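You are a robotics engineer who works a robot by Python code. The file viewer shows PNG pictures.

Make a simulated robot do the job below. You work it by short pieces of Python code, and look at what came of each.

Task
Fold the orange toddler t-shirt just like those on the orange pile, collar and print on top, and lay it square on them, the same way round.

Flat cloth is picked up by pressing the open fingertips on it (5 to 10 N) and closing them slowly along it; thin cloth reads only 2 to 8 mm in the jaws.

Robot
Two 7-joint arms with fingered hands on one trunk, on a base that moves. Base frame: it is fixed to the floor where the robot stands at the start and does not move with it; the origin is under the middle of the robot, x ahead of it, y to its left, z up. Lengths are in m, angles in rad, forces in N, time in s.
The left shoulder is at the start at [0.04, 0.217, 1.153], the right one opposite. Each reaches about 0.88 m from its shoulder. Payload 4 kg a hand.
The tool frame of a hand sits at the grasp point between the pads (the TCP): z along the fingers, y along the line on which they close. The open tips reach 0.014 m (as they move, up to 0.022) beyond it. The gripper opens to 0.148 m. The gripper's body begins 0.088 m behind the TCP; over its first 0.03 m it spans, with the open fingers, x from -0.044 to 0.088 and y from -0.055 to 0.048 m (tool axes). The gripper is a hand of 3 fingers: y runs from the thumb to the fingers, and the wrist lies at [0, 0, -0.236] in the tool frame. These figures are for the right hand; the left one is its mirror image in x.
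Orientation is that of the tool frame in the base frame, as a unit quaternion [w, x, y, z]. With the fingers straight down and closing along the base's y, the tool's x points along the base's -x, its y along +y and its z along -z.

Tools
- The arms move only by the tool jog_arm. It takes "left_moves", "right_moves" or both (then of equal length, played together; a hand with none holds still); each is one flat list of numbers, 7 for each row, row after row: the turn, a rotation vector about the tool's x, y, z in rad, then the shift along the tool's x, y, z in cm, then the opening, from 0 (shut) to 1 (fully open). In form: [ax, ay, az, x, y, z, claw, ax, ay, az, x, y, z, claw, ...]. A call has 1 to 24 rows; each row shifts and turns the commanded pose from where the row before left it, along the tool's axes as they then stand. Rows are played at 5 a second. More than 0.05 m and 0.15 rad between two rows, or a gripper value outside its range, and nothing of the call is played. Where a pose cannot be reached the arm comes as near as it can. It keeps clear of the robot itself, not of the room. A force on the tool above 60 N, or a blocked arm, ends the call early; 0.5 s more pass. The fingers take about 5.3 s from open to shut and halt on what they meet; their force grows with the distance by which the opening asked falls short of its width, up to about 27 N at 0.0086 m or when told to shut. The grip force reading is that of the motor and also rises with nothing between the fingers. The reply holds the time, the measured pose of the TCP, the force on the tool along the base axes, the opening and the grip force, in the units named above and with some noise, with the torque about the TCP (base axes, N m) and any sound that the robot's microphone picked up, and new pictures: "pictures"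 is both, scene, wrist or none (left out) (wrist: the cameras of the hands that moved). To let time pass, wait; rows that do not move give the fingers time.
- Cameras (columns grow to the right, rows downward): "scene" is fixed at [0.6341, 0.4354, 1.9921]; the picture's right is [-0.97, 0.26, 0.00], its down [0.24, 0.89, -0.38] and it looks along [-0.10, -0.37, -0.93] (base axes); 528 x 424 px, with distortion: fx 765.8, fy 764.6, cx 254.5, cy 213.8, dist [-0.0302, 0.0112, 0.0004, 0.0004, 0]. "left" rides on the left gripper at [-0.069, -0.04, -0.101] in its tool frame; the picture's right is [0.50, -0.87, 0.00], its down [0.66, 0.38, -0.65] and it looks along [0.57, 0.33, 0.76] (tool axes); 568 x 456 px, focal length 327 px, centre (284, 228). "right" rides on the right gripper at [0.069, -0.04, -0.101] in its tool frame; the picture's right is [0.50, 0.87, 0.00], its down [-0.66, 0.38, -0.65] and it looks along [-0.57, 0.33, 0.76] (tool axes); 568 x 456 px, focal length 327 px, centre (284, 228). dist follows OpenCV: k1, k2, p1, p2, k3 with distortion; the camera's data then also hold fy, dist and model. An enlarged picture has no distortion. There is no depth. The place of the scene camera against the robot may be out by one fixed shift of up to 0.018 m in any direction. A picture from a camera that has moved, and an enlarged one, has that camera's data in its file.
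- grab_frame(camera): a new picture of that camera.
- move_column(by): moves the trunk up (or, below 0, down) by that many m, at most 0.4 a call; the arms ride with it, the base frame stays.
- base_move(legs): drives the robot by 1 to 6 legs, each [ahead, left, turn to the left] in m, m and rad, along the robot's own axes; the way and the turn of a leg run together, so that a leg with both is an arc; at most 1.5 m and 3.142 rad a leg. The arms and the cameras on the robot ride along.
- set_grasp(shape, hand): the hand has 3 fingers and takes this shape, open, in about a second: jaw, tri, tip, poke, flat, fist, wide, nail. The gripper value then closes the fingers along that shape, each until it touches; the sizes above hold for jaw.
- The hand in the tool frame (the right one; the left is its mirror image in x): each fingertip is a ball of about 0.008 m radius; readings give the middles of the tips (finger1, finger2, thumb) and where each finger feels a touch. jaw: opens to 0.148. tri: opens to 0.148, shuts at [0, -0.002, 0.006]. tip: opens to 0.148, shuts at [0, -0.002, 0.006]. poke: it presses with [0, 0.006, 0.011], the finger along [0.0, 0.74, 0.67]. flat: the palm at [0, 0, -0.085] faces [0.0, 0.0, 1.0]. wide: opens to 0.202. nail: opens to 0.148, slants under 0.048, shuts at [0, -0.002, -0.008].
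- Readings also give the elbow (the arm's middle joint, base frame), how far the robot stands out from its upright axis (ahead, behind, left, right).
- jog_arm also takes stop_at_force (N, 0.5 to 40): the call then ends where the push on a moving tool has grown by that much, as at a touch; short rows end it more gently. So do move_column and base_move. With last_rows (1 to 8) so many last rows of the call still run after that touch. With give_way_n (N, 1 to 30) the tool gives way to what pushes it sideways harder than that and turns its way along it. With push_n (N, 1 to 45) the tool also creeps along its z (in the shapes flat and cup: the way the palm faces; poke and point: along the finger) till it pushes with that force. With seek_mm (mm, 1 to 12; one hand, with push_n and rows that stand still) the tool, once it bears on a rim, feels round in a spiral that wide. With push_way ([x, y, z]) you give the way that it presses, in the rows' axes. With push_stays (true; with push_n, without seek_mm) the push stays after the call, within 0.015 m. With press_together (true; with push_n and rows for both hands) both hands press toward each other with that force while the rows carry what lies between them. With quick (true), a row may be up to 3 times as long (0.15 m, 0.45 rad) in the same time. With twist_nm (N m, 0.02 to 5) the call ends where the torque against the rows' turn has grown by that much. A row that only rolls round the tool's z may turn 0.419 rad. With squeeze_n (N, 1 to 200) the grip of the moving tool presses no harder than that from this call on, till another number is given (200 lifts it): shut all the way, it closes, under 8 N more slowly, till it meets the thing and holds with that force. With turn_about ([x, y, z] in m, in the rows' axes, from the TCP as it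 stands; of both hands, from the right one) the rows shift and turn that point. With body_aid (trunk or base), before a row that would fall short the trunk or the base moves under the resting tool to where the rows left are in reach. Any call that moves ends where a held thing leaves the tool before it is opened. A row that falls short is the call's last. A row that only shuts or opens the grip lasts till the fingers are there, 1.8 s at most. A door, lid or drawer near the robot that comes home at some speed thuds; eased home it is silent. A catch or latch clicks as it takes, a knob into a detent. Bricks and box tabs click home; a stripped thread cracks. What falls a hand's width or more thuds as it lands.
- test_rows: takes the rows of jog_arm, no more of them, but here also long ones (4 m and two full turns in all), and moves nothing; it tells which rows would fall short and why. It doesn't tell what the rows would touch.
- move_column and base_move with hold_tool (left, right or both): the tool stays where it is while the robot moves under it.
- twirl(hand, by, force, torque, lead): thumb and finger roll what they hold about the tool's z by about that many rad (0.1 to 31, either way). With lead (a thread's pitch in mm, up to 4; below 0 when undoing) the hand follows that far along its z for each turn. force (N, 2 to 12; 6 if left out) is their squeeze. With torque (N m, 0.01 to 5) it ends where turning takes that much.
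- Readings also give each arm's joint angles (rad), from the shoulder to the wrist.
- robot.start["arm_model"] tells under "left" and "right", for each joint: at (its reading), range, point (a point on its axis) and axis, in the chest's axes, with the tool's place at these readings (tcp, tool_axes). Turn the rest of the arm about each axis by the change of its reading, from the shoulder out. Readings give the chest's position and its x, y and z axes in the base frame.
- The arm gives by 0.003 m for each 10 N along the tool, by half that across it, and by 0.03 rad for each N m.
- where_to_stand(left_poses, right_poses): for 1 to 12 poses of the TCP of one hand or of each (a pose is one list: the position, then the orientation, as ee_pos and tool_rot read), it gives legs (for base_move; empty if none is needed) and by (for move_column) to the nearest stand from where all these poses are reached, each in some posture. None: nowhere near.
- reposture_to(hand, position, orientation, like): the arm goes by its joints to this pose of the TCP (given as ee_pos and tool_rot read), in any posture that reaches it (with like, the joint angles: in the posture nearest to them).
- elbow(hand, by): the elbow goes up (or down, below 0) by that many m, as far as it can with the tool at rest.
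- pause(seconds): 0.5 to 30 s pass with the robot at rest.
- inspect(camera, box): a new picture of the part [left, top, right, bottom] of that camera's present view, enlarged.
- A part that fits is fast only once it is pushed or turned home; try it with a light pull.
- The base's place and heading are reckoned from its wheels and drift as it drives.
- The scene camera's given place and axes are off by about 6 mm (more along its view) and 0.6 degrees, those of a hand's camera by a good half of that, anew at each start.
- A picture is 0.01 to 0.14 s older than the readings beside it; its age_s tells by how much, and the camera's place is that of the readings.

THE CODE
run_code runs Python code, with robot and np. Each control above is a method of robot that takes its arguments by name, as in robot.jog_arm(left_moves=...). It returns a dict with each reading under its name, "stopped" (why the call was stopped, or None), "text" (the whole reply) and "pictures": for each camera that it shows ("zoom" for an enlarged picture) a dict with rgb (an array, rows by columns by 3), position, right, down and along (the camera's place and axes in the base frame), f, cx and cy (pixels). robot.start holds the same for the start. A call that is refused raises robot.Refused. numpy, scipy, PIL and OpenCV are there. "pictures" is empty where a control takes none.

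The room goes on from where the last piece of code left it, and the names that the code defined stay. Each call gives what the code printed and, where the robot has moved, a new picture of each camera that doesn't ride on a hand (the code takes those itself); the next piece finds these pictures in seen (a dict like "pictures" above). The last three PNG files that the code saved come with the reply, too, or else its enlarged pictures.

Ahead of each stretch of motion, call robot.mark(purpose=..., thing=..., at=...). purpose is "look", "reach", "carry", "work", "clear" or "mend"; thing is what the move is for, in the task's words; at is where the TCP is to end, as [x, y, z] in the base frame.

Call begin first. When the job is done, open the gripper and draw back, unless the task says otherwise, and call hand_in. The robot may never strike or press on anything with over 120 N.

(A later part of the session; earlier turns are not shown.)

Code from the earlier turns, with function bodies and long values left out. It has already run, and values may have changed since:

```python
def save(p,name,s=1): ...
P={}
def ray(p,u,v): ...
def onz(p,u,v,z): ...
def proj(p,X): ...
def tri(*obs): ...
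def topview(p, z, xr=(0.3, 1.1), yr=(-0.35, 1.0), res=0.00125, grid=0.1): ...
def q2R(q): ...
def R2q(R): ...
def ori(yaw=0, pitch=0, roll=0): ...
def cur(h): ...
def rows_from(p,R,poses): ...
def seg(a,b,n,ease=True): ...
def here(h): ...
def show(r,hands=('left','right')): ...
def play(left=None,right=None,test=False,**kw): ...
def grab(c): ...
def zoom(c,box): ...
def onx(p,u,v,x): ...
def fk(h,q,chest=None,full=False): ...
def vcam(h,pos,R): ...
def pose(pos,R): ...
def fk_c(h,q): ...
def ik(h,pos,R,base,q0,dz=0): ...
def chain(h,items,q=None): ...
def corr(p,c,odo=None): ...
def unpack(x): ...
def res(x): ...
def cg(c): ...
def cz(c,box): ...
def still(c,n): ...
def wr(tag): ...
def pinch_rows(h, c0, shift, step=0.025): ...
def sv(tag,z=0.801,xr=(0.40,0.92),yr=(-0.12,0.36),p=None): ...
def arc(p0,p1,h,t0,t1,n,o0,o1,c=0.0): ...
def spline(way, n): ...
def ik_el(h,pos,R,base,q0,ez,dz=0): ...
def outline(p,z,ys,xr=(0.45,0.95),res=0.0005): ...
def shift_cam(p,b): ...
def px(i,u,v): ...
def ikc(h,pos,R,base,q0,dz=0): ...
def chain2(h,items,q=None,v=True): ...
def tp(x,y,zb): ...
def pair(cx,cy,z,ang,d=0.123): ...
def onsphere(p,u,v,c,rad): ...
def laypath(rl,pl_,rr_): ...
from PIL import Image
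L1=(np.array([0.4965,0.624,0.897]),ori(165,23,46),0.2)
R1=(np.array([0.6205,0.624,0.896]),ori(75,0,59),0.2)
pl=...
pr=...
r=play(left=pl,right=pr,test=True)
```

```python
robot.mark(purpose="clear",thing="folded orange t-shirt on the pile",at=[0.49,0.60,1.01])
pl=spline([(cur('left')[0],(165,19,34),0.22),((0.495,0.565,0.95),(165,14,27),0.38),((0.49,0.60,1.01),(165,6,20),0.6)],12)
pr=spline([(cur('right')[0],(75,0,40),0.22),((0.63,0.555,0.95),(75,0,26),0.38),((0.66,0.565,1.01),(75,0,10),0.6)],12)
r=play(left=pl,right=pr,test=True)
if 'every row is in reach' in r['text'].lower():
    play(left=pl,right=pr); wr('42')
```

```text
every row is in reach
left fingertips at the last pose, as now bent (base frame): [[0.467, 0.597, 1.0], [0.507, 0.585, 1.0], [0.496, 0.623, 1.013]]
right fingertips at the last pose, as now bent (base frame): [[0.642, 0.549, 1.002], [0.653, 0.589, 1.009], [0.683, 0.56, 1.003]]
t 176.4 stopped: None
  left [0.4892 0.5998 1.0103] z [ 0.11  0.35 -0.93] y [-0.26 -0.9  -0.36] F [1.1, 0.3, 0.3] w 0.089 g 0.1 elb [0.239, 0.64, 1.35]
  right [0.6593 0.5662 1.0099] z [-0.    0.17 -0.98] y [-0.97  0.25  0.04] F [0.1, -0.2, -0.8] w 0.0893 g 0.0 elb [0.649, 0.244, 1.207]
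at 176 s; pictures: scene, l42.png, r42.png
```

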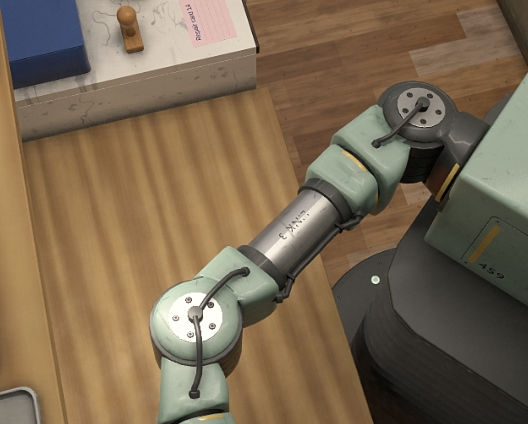

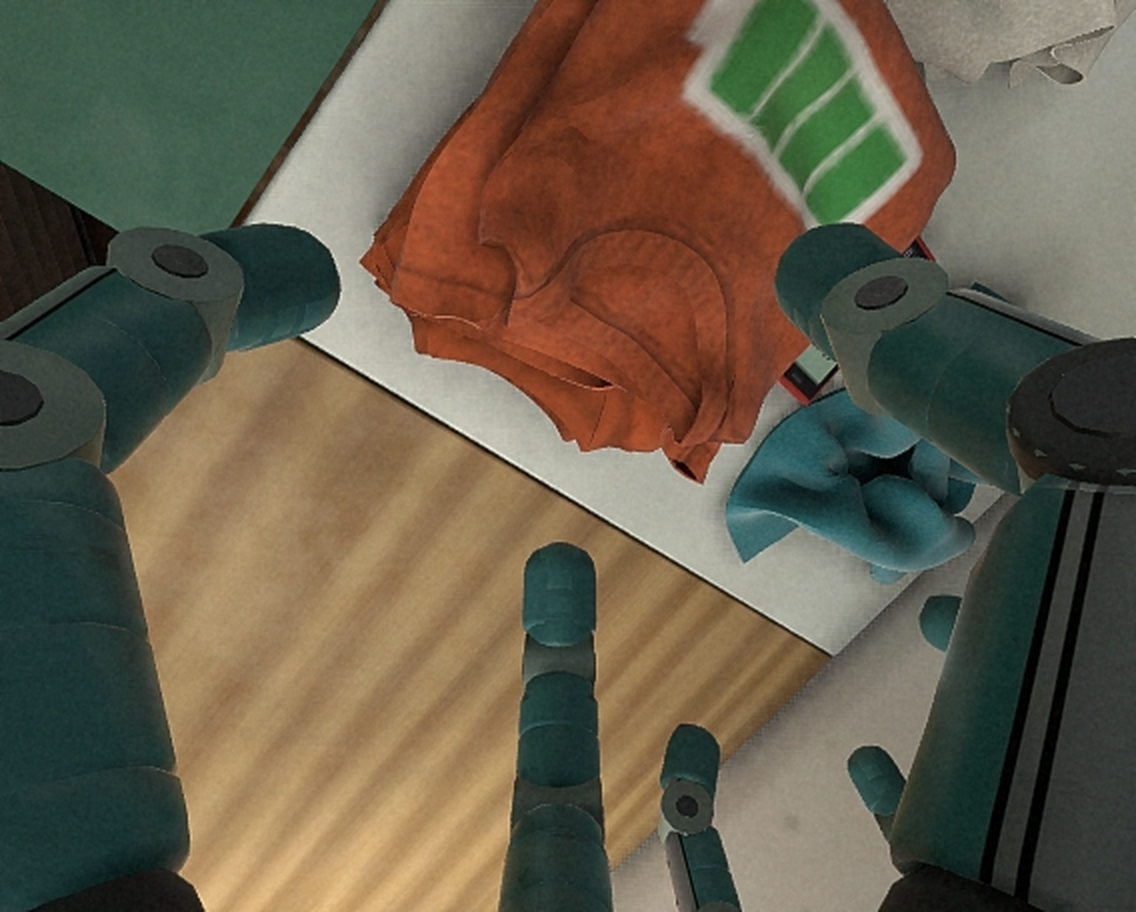

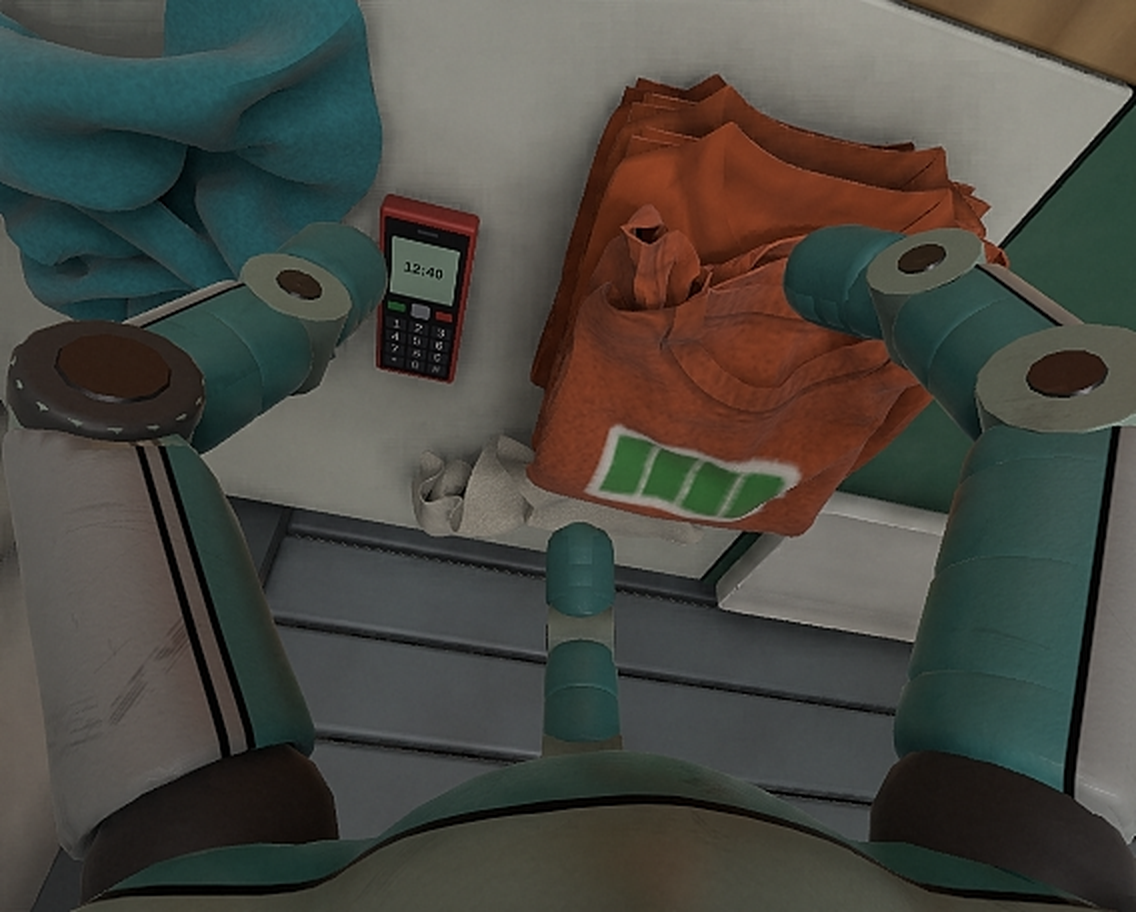

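```python
zl=cz('left',[165,0,490,260]); zr=cz('right',[240,25,520,280])
P['zl42']=zl; P['zr42']=zr
print(zl['rgb'].shape, zr['rgb'].shape)
save(zl,'a.png',2); save(zr,'b.png',2)
a=topview(P['l42'],0.885,xr=(0.44,0.70),yr=(0.53,0.83),res=0.0005,grid=0.02)
b=topview(P['r42'],0.885,xr=(0.44,0.70),yr=(0.53,0.83),res=0.0005,grid=0.02)
Image.fromarray(np.hstack([a,b])).save('c.png')
l,r_=P['l42'],P['r42']
for nm,a,b in [('bat near top',(683,95),(800,466)),('bat far bot',(921,160),(585,490)),('collar front low',(690,240),(745,412)),('far bump',(702,483),(650,206)),('far fold corner',(955,160),(528,478))]:
    print(nm,tri((l,a[0]/2,a[1]/2),(r_,b[0]/2,b[1]/2)))
```

```text
(456, 568, 3) (456, 568, 3)
bat near top (array([0.5139, 0.6922, 0.8928]), [7.1924188169582175e-06, 7.192418817169955e-06])
bat far bot (array([0.6096, 0.7478, 0.891 ]), [0.0006431302261725956, 0.0006431302261726803])
collar front low (array([0.5548, 0.6655, 0.889 ]), [0.002640425184751135, 0.0026404251847512356])
far bump (array([0.6363, 0.589 , 0.8899]), [0.004968410780027564, 0.004968410780027745])
far fold corner (array([0.6379, 0.7698, 0.8738]), [0.0006714187027186359, 0.0006714187027188847])
at 176 s; pictures: a.png, b.png, c.png
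```

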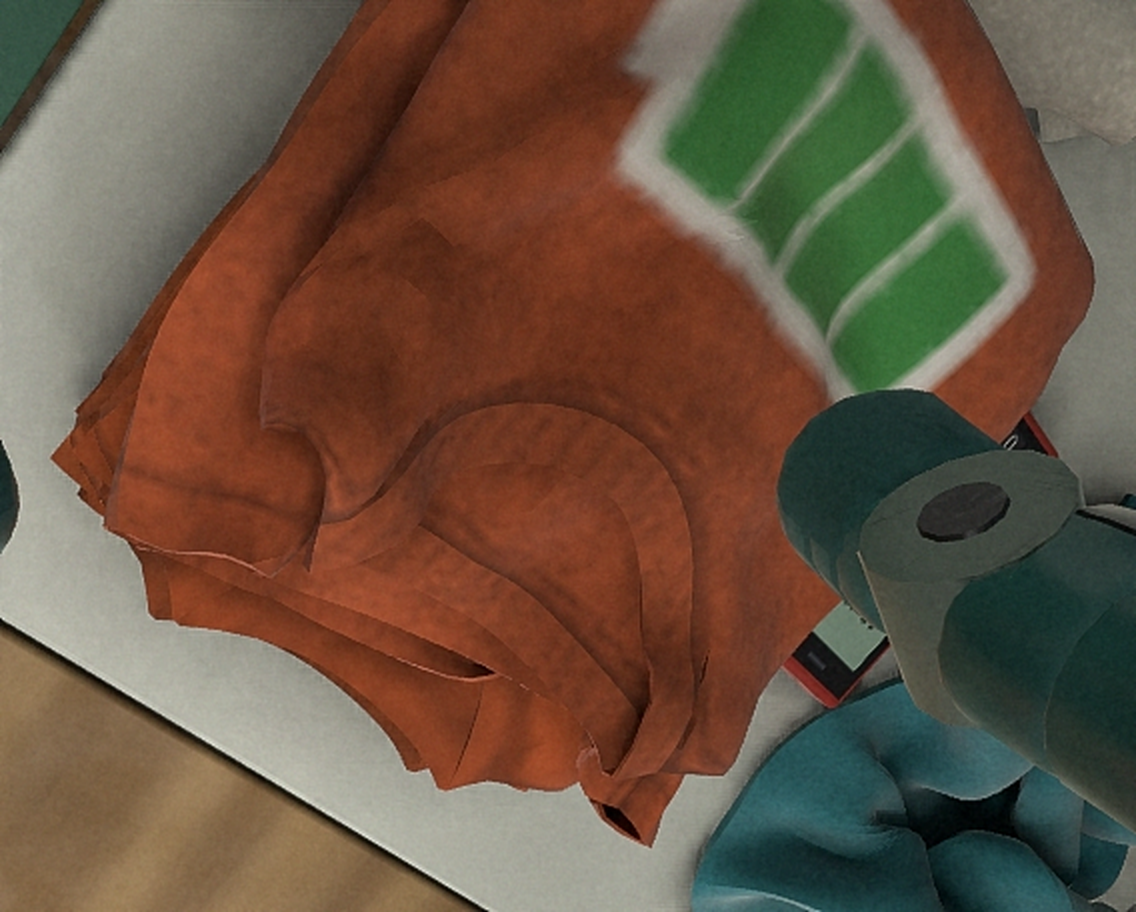

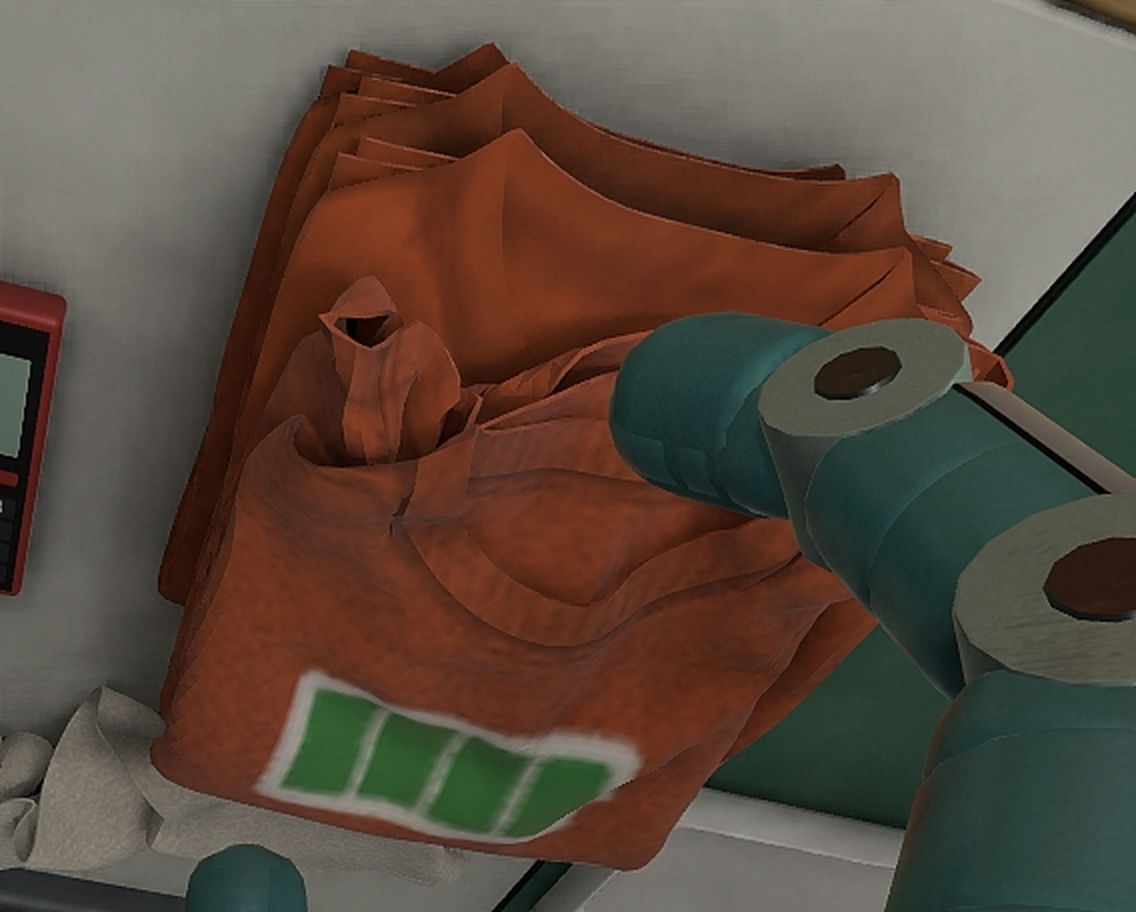

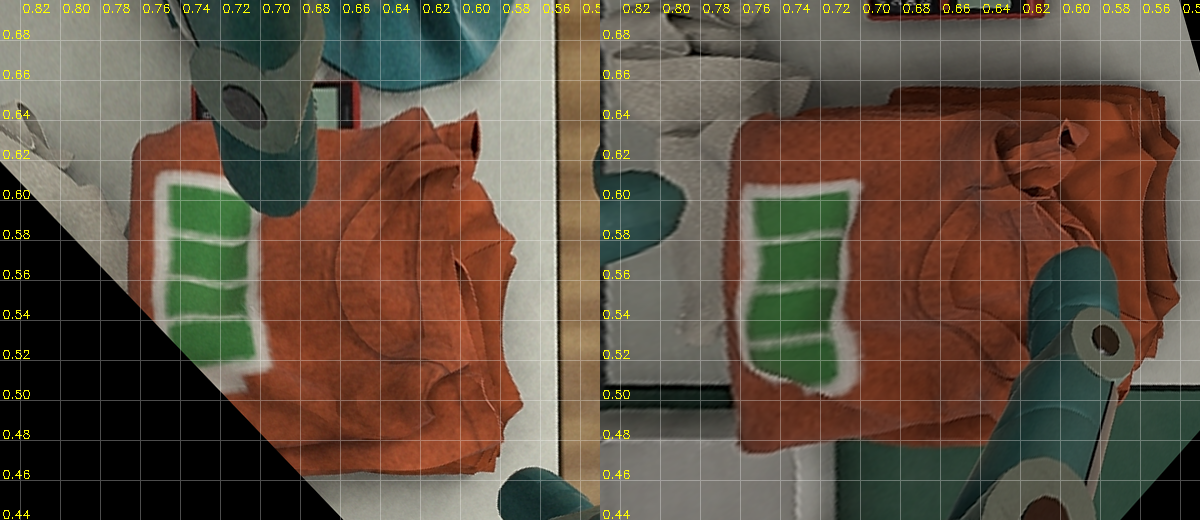

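```python
zl2=cz('left',[290,160,400,250]); zr2=cz('right',[275,85,395,181])
P['zl42b']=zl2; P['zr42b']=zr2
save(zl2,'a.png',2); save(zr2,'b.png',2)
zl3=cz('left',[175,60,325,205]); save(zl3,'c.png',2); P['zl42c']=zl3
```

```text
at 176 s; pictures: a.png, b.png, c.png
```

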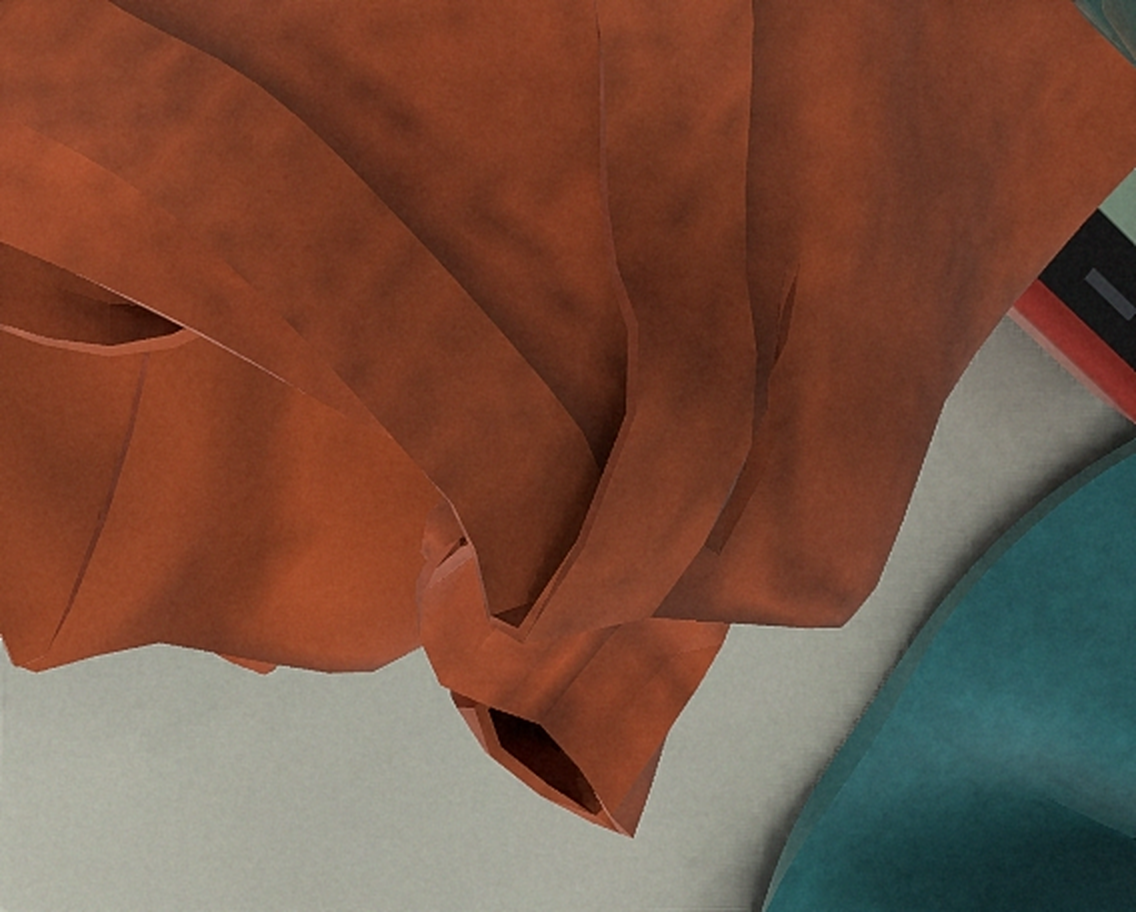

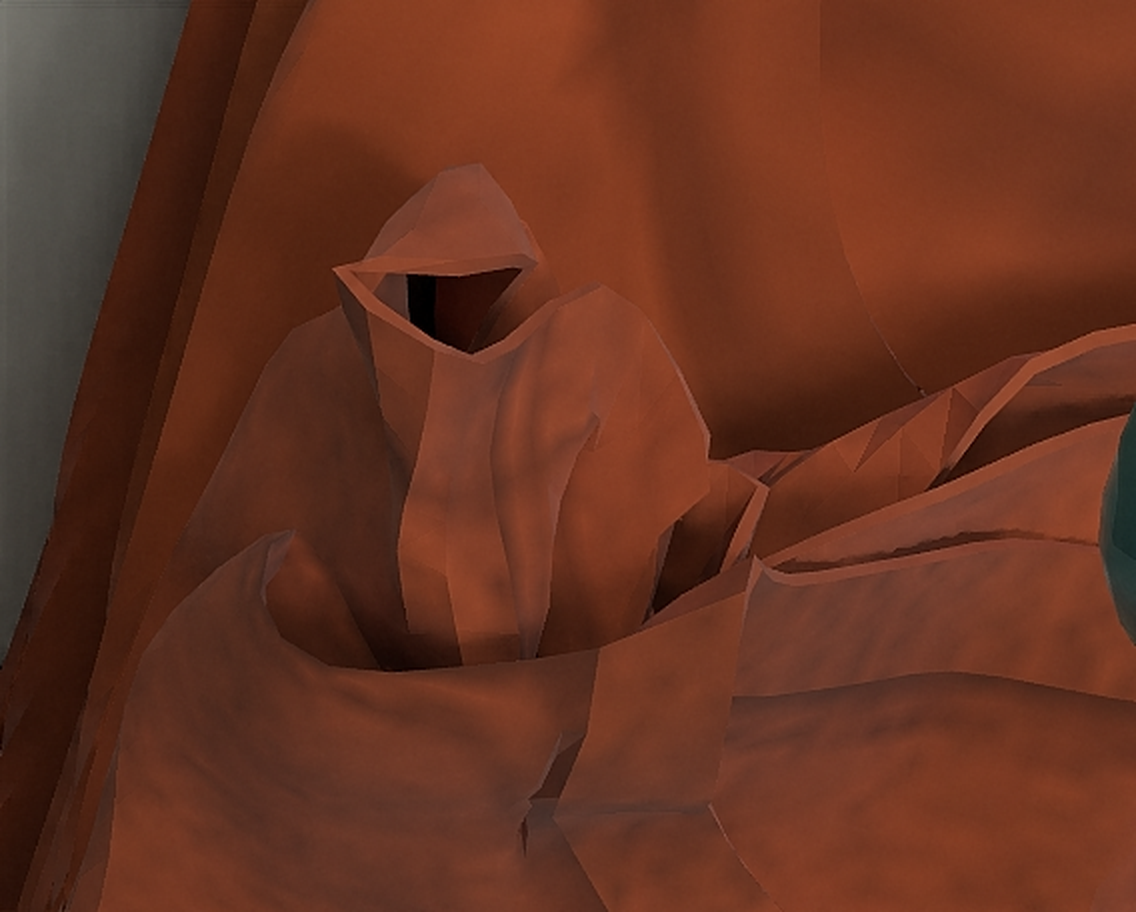

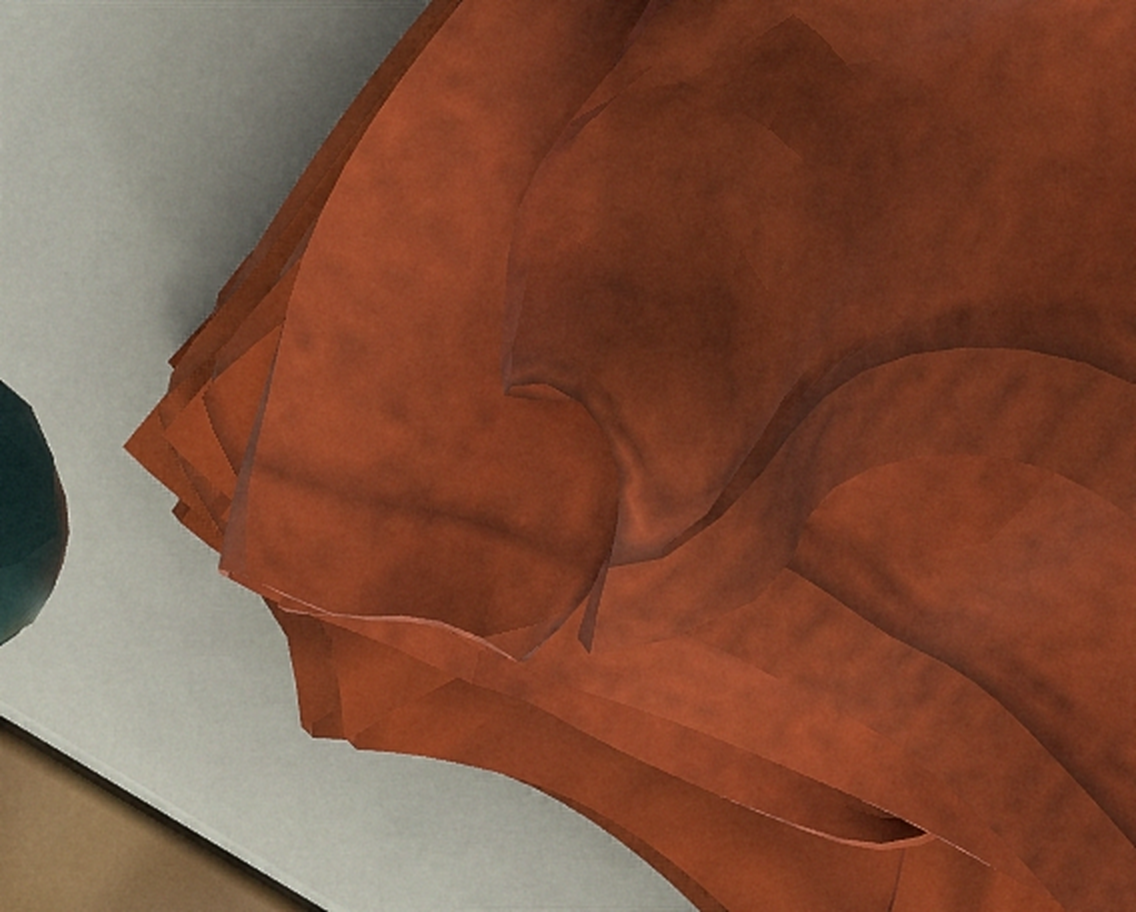

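```python
def T(pa,a,pb,b): 
    X,e=tri((pa,a[0]/2,a[1]/2),(pb,b[0]/2,b[1]/2)); return np.round(X,4),round(e[0],4)
print('cone tip',T(zl2,(633,835),zr2,(333,268)))
print('cone b',T(zl2,(540,722),zr2,(472,355)))
print('cone c',T(zl2,(455,692),zr2,(537,262)),T(zl2,(455,692),zr2,(478,165)))
print('collar far tip',T(zl2,(522,640),zr2,(755,558)),T(zl2,(522,640),zr2,(715,803)))
print('shoulder far',T(zl2,(845,626),zr2,(292,531)),T(zl2,(845,626),zr2,(330,665)))
print('crease',T(zl2,(715,550),zr2,(528,803)),T(zl2,(715,550),zr2,(562,735)))
print('hem mid',T(zl2,(188,328),zr2,(945,478)))
print('pile far collar tip',T(zl2,(35,670),zr,(520,128)))
print('hem near corner',T(zl3,(222,572),zr,(1003,355)))
for nm,uv,zs in [('collar near tip',(590,652),(0.87,0.88,0.89)),('shoulder near',(510,388),(0.87,0.88,0.89)),('hem near',(222,572),(0.855,0.865,0.875)),('hem',(525,660),(0.86,0.87,0.88))]:
    print(nm,[np.round(onz(zl3,uv[0]/2,uv[1]/2,z),3).tolist() for z in zs])
# older close view for heights
l41=P['l41']
print('shoulder near',T(zl3,(510,388),l41,(608,180)))
print('hem near',T(zl3,(222,572),l41,(452,312)))
print('collar near',T(zl3,(612,568),l41,(668,262)))
print('back collar',T(zl3,(790,567),l41,(728,270)))
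```

```text
cone tip (array([0.6415, 0.5932, 0.8903]), 0.0009)
cone b (array([0.6276, 0.5972, 0.8876]), 0.0024)
cone c (array([0.6239, 0.5934, 0.8796]), 0.0017) (array([0.6298, 0.5919, 0.8719]), 0.0009)
collar far tip (array([0.6054, 0.6014, 0.902 ]), 0.0001) (array([0.601 , 0.6078, 0.9143]), 0.0071)
shoulder far (array([0.6387, 0.6178, 0.8927]), 0.0019) (array([0.6327, 0.62  , 0.9015]), 0.0009)
crease (array([0.6135, 0.6204, 0.9074]), 0.0042) (array([0.6134, 0.6182, 0.9046]), 0.0014)
hem mid (array([0.5811, 0.6049, 0.873 ]), 0.0028)
pile far collar tip (array([0.6071, 0.5653, 0.8481]), 0.0)
hem near corner (array([0.4856, 0.5745, 0.8622]), 0.0006)
collar near tip [[0.525, 0.594, 0.87], [0.521, 0.595, 0.88], [0.517, 0.596, 0.89]]
shoulder near [[0.497, 0.613, 0.87], [0.494, 0.613, 0.88], [0.491, 0.613, 0.89]]
hem near [[0.487, 0.573, 0.855], [0.485, 0.575, 0.865], [0.482, 0.576, 0.875]]
hem [[0.523, 0.587, 0.86], [0.519, 0.588, 0.87], [0.515, 0.589, 0.88]]
shoulder near (array([0.4937, 0.6128, 0.8832]), 0.0004)
hem near (array([0.4841, 0.5749, 0.868 ]), 0.0002)
collar near (array([0.5125, 0.6053, 0.8906]), 0.0002)
back collar (array([0.5328, 0.6163, 0.8868]), 0.002)
at 176 s; pictures: none, as the robot has not moved
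```

```python
robot.mark(purpose="work",thing="smooth the puckered far corner of the orange t-shirt",at=[0.638,0.574,0.872])
pr=spline([(cur('right')[0],(75,0,10),0.6),((0.638,0.585,0.965),(75,-5,20),0.25),((0.623,0.603,0.918),(75,-8,28),0.0)],17)
r=play(right=pr,test=True)
if 'every row is in reach' in r['text'].lower():
    play(right=pr)
    pr=spline([((0.623,0.603,0.918),(75,-8,28),0.0),((0.626,0.599,0.893),(75,-8,28),0.0),((0.632,0.592,0.875),(75,-8,28),0.0),((0.633,0.590,0.864),(75,-8,28),0.0)],14)
    play(right=pr,stop_at_force=3)
    wr('43')
```

```text
every row is in reach
right fingertips at the last pose, as now bent (base frame): [[0.586, 0.57, 0.901], [0.609, 0.648, 0.939], [0.672, 0.596, 0.901]]
t 180.4 stopped: None
  left [0.4896 0.5995 1.0105] z [ 0.11  0.35 -0.93] y [-0.26 -0.9  -0.36] F [1.1, 0.4, 0.4] w 0.089 g 0.1 elb [0.239, 0.64, 1.35]
  right [0.6229 0.6027 0.9182] z [-0.14  0.46 -0.88] y [-0.96  0.17  0.24] F [1.5, -0.2, -0.4] w 0.0 g 25.9 elb [0.665, 0.213, 1.094]
t 183.1 stopped: stopped in row 10 (right hand): the force on the tool changed by as much as was asked; the commanded pose now lies on the row's line, as far along as the tool got
  left [0.4897 0.5996 1.0103] z [ 0.11  0.35 -0.93] y [-0.26 -0.9  -0.36] F [0.5, 0.5, 0.1] w 0.089 g 0.0 elb [0.239, 0.64, 1.349]
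  right [0.6318 0.5931 0.8792] z [-0.14  0.47 -0.87] y [-0.96  0.17  0.24] F [0.7, 0.6, 1.5] w 0.0 g 27.2 elb [0.666, 0.2, 1.069]
at 184 s; pictures: scene, l43.png, r43.png
```

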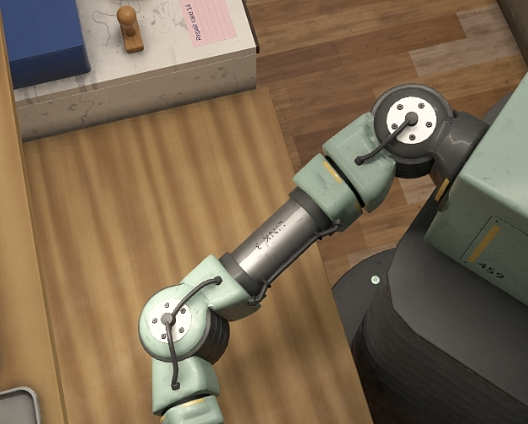

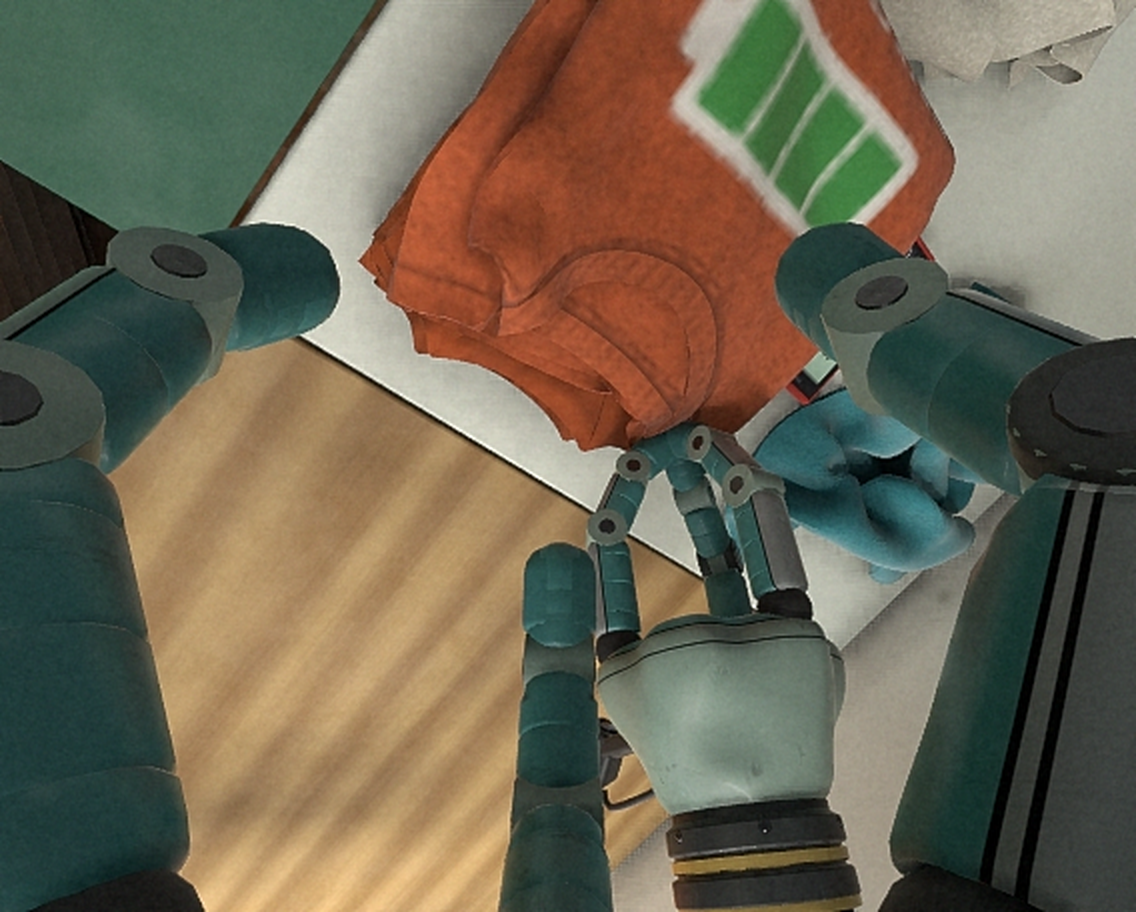

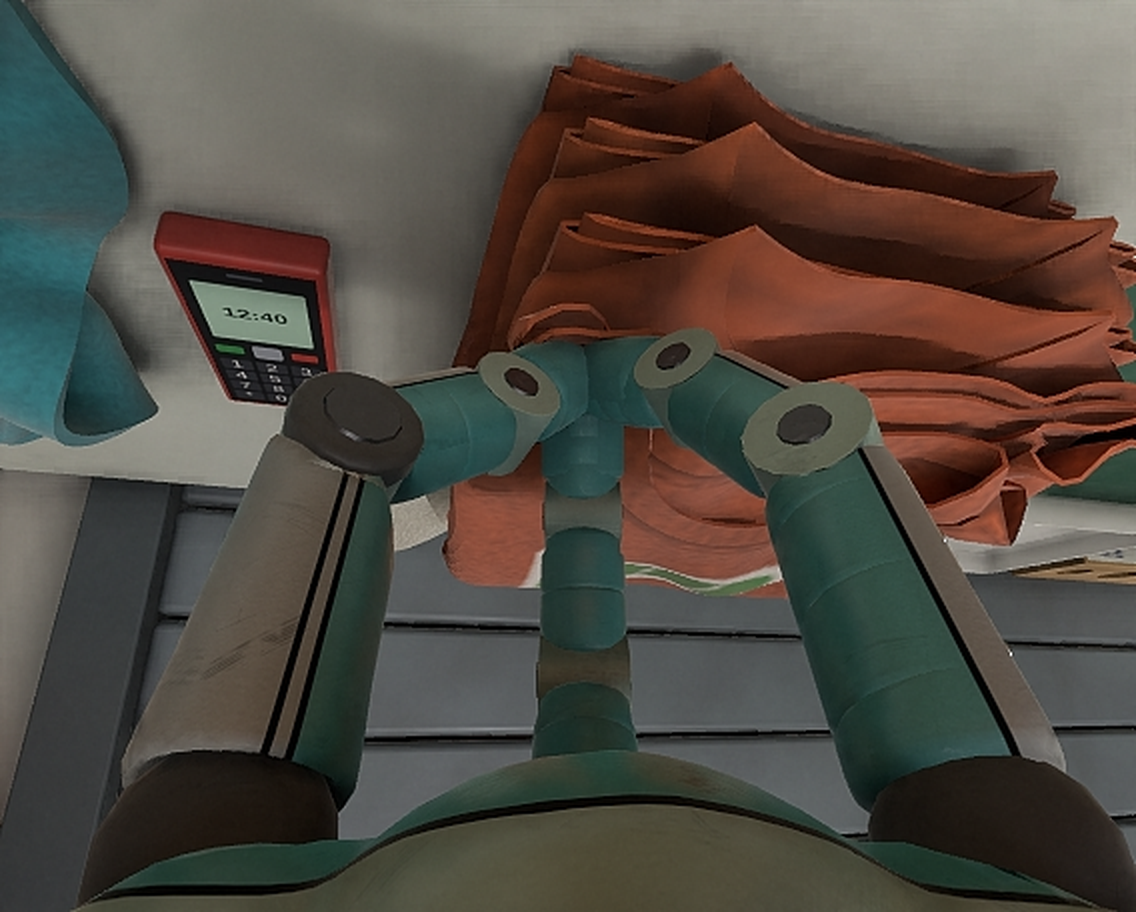

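```python
o=(75,-8,28)
pr=spline([(cur('right')[0],o,0.0),((0.636,0.584,0.8783),o,0.0),((0.640,0.574,0.8783),o,0.0)],8)
pr+=spline([((0.640,0.574,0.8783),o,0.0),((0.642,0.571,0.895),o,0.0),((0.645,0.585,0.935),(75,-8,22),0.0)],7)
play(right=pr); wr('44')
z=cz('left',[165,0,490,260]); P['zl44']=z; save(z,'a.png',2)
```

```text
t 187.3 stopped: None
  left [0.4896 0.5994 1.0105] z [ 0.11  0.35 -0.93] y [-0.26 -0.9  -0.36] F [0.6, 0.7, -0.1] w 0.089 g 0.1 elb [0.239, 0.64, 1.35]
  right [0.6451 0.5847 0.9347] z [-0.14  0.37 -0.92] y [-0.96  0.19  0.22] F [0.8, -0.3, -0.8] w 0.0003 g 3.3 elb [0.667, 0.216, 1.122]
at 187 s; pictures: scene, l44.png, r44.png, a.png
```

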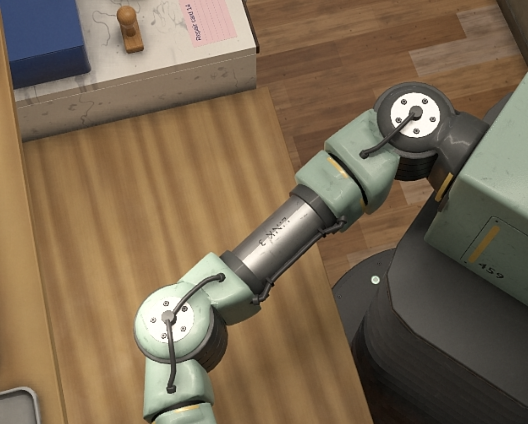

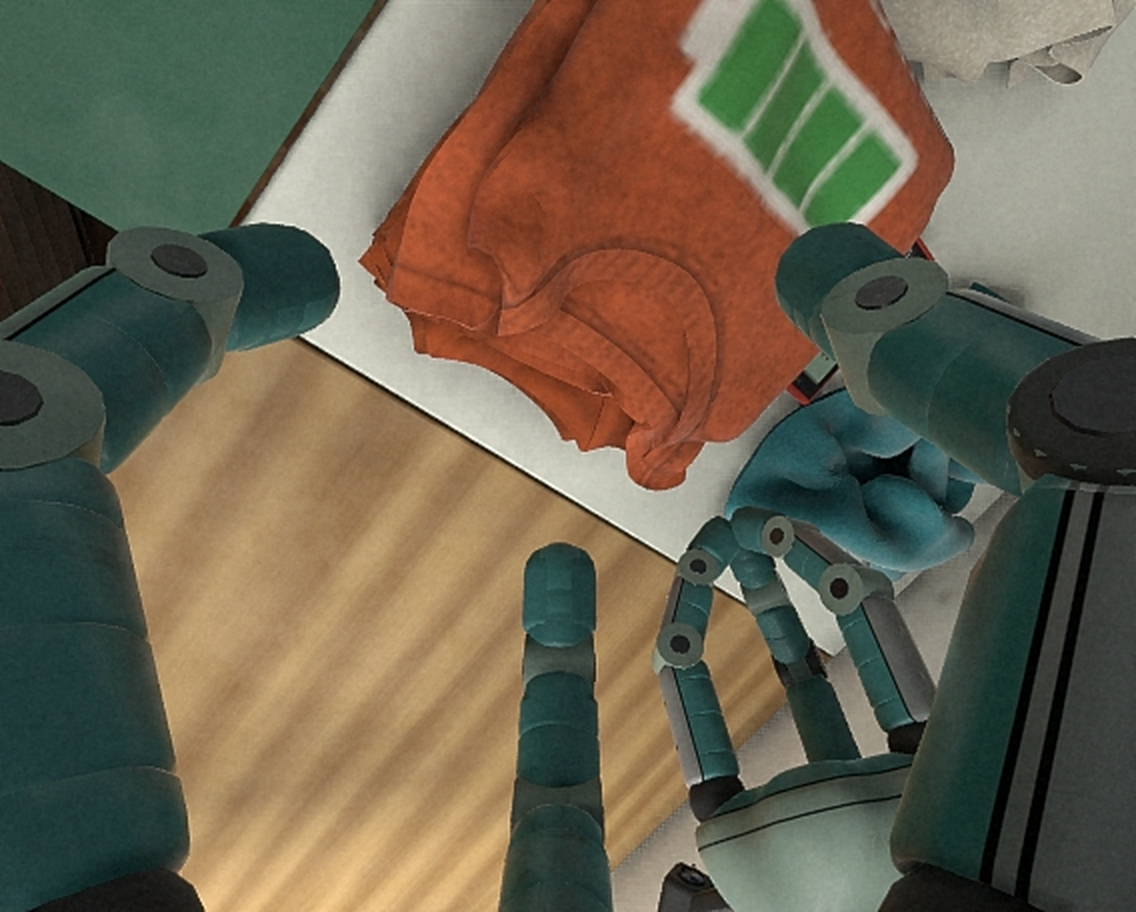

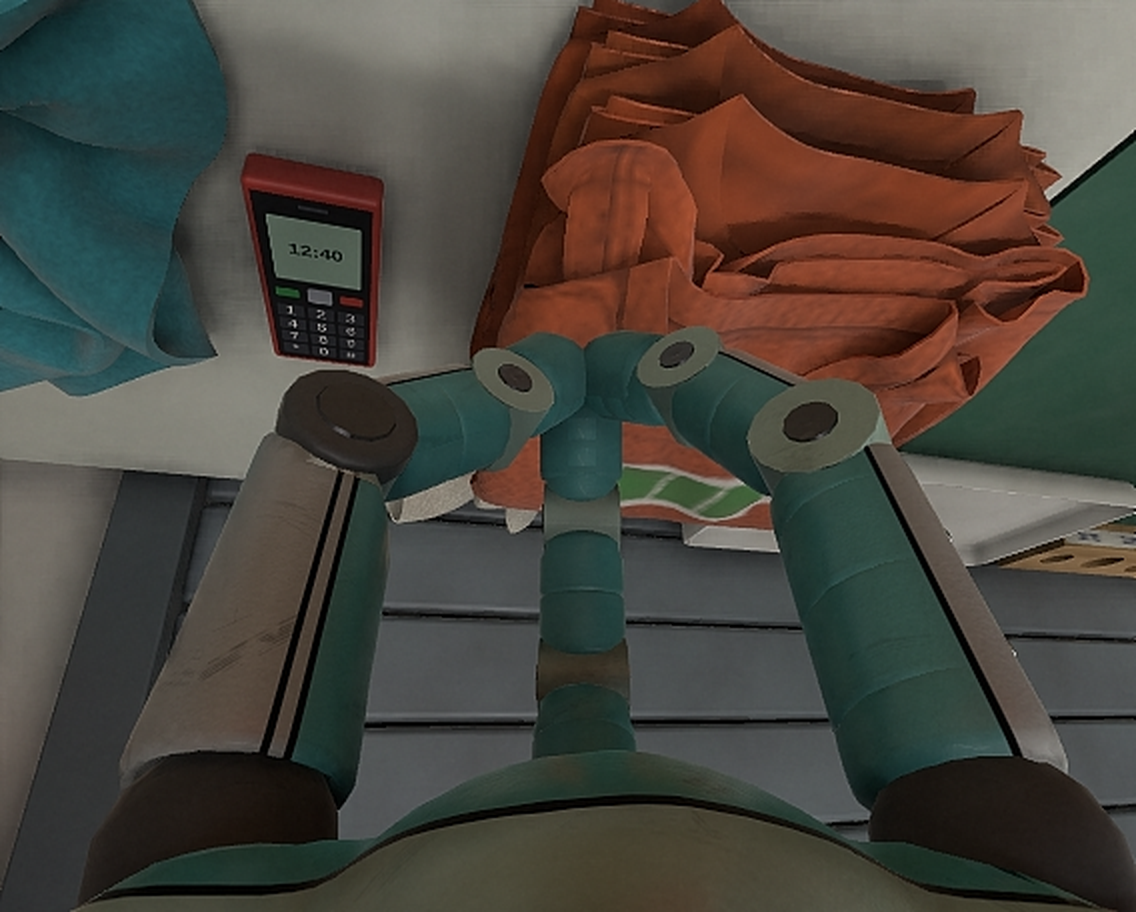

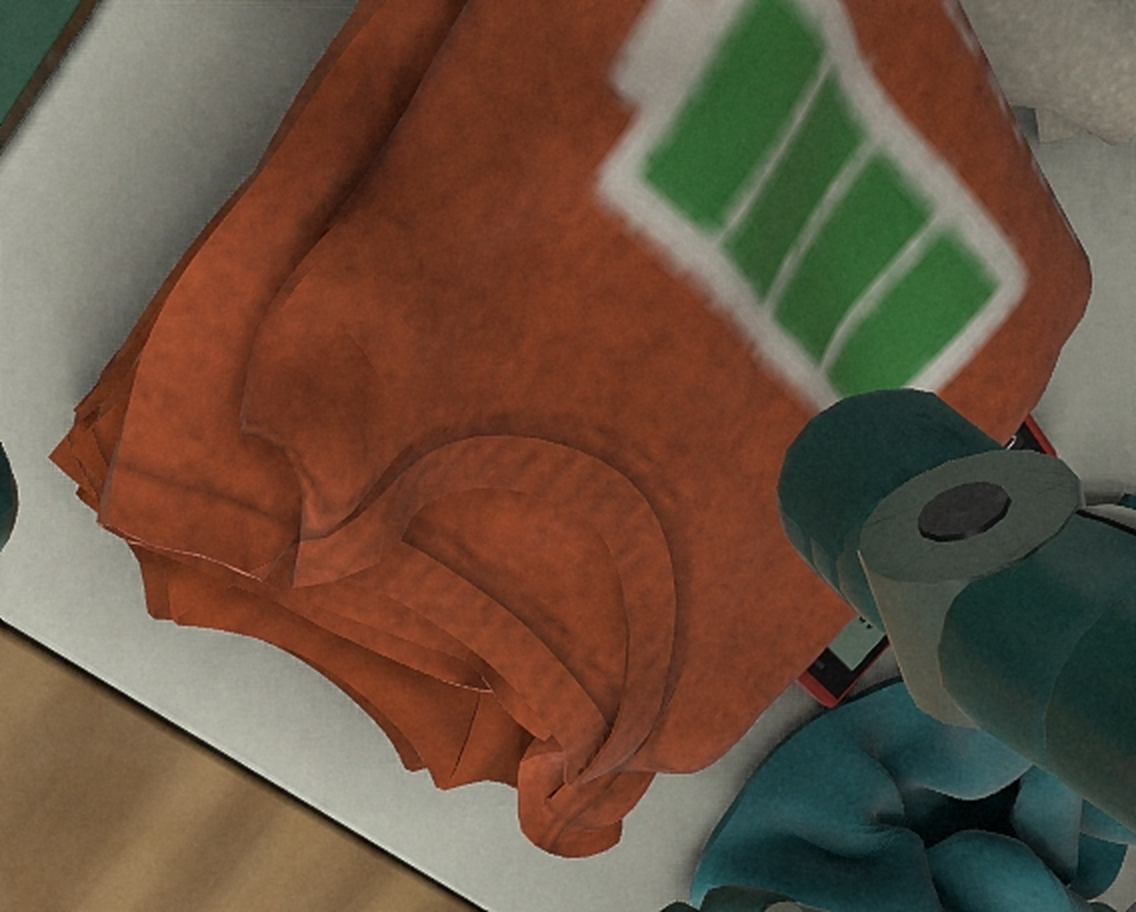

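```python
zl=P['zl44']; r4=P['r44']
print('collar far tip',T(zl,(553,803),r4,(672,257)))
print('collar near tip',T(zl,(295,587),r4,(955,300)))
print('shoulder near',T(zl,(243,432),r4,(980,363)))
print('hem near',T(zl,(101,524),r4,(1080,255)))
print('shoulder far',T(zl,(700,770),r4,(520,287)))
print('hem far',T(zl,(575,856),r4,(625,141)))
print('pile far tip',T(zl,(443,788),r4,(743,97)))
print('pile near tip',T(zl,(172,622),r4,(1025,182)))
for nm,uv in [('bat near top',(597,187)),('bat far bot',(1027,275)),('collar low',(600,465)),('fold far',(1090,280))]:
    print(nm,[np.round(onz(zl,uv[0]/2,uv[1]/2,z),3).tolist() for z in (0.875,0.885,0.892)])
```

```text
collar far tip (array([0.6156, 0.5877, 0.8823]), 0.0035)
collar near tip (array([0.5228, 0.5902, 0.8764]), 0.0005)
shoulder near (array([0.4925, 0.6101, 0.8805]), 0.0011)
hem near (array([0.4848, 0.5748, 0.8629]), 0.0007)
shoulder far (array([0.6498, 0.617 , 0.877 ]), 0.0018)
hem far (array([0.6384, 0.5734, 0.8707]), 0.0024)
pile far tip (array([0.6057, 0.5659, 0.8494]), 0.0003)
pile near tip (array([0.5141, 0.5639, 0.8522]), 0.0014)
bat near top [[0.521, 0.692, 0.875], [0.517, 0.689, 0.885], [0.514, 0.687, 0.892]]
bat far bot [[0.62, 0.756, 0.875], [0.612, 0.75, 0.885], [0.607, 0.746, 0.892]]
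collar low [[0.563, 0.654, 0.875], [0.557, 0.653, 0.885], [0.553, 0.652, 0.892]]
fold far [[0.636, 0.768, 0.875], [0.628, 0.762, 0.885], [0.622, 0.757, 0.892]]
at 187 s; pictures: none, as the robot has not moved
```

```python
robot.mark(purpose="work",thing="smooth the collar half of the orange t-shirt forward",at=[0.50,0.62,0.885])
oL=(165,14,12); oR=(75,-10,12)
pl=spline([(cur('left')[0],(165,6,20),0.6),((0.50,0.63,0.96),(165,11,15),0.28),((0.506,0.642,0.912),oL,0.0)],17)
pr=spline([(cur('right')[0],(75,-8,22),0.0),((0.632,0.622,0.934),(75,-9,17),0.0),((0.622,0.642,0.912),oR,0.0)],17)
r=play(left=pl,right=pr,test=True)
if 'every row is in reach' in r['text'].lower():
    play(left=pl,right=pr)
    pl=seg(here('left'),(np.array([0.506,0.640,0.876]),ori(*oL),0.0),12,ease=False)
    pr=seg(here('right'),(np.array([0.622,0.640,0.876]),ori(*oR),0.0),12,ease=False)
    play(left=pl,right=pr,stop_at_force=3)
    wr('45')
```

```text
every row is in reach
left fingertips at the last pose, as now bent (base frame): [[0.459, 0.633, 0.892], [0.543, 0.606, 0.907], [0.521, 0.692, 0.92]]
right fingertips at the last pose, as now bent (base frame): [[0.617, 0.638, 0.906], [0.62, 0.651, 0.908], [0.629, 0.641, 0.906]]
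t 192.2 stopped: None
  left [0.5064 0.642  0.9123] z [ 0.24  0.2  -0.95] y [-0.25 -0.93 -0.26] F [0.9, 0.5, 0.6] w 0.0 g 2.9 elb [0.219, 0.699, 1.261]
  right [0.6222 0.6423 0.9125] z [-0.17  0.21 -0.96] y [-0.95  0.22  0.22] F [0.4, -0.4, 0.6] w 0.0 g 2.8 elb [0.595, 0.317, 1.139]
t 195.1 stopped: stopped in row 12 (right hand): the force on the tool changed by as much as was asked; the commanded pose now lies on the row's line, as far along as the tool got
  left [0.5062 0.6401 0.8838] z [ 0.24  0.2  -0.95] y [-0.25 -0.93 -0.26] F [0.5, 0.2, 2.0] w 0.0 g 27.2 elb [0.227, 0.7, 1.244]
  right [0.6225 0.64   0.8842] z [-0.17  0.2  -0.96] y [-0.95  0.22  0.22] F [0.0, -0.5, 2.4] w 0.0 g 26.9 elb [0.594, 0.316, 1.122]
at 195 s; pictures: scene, l45.png, r45.png
```

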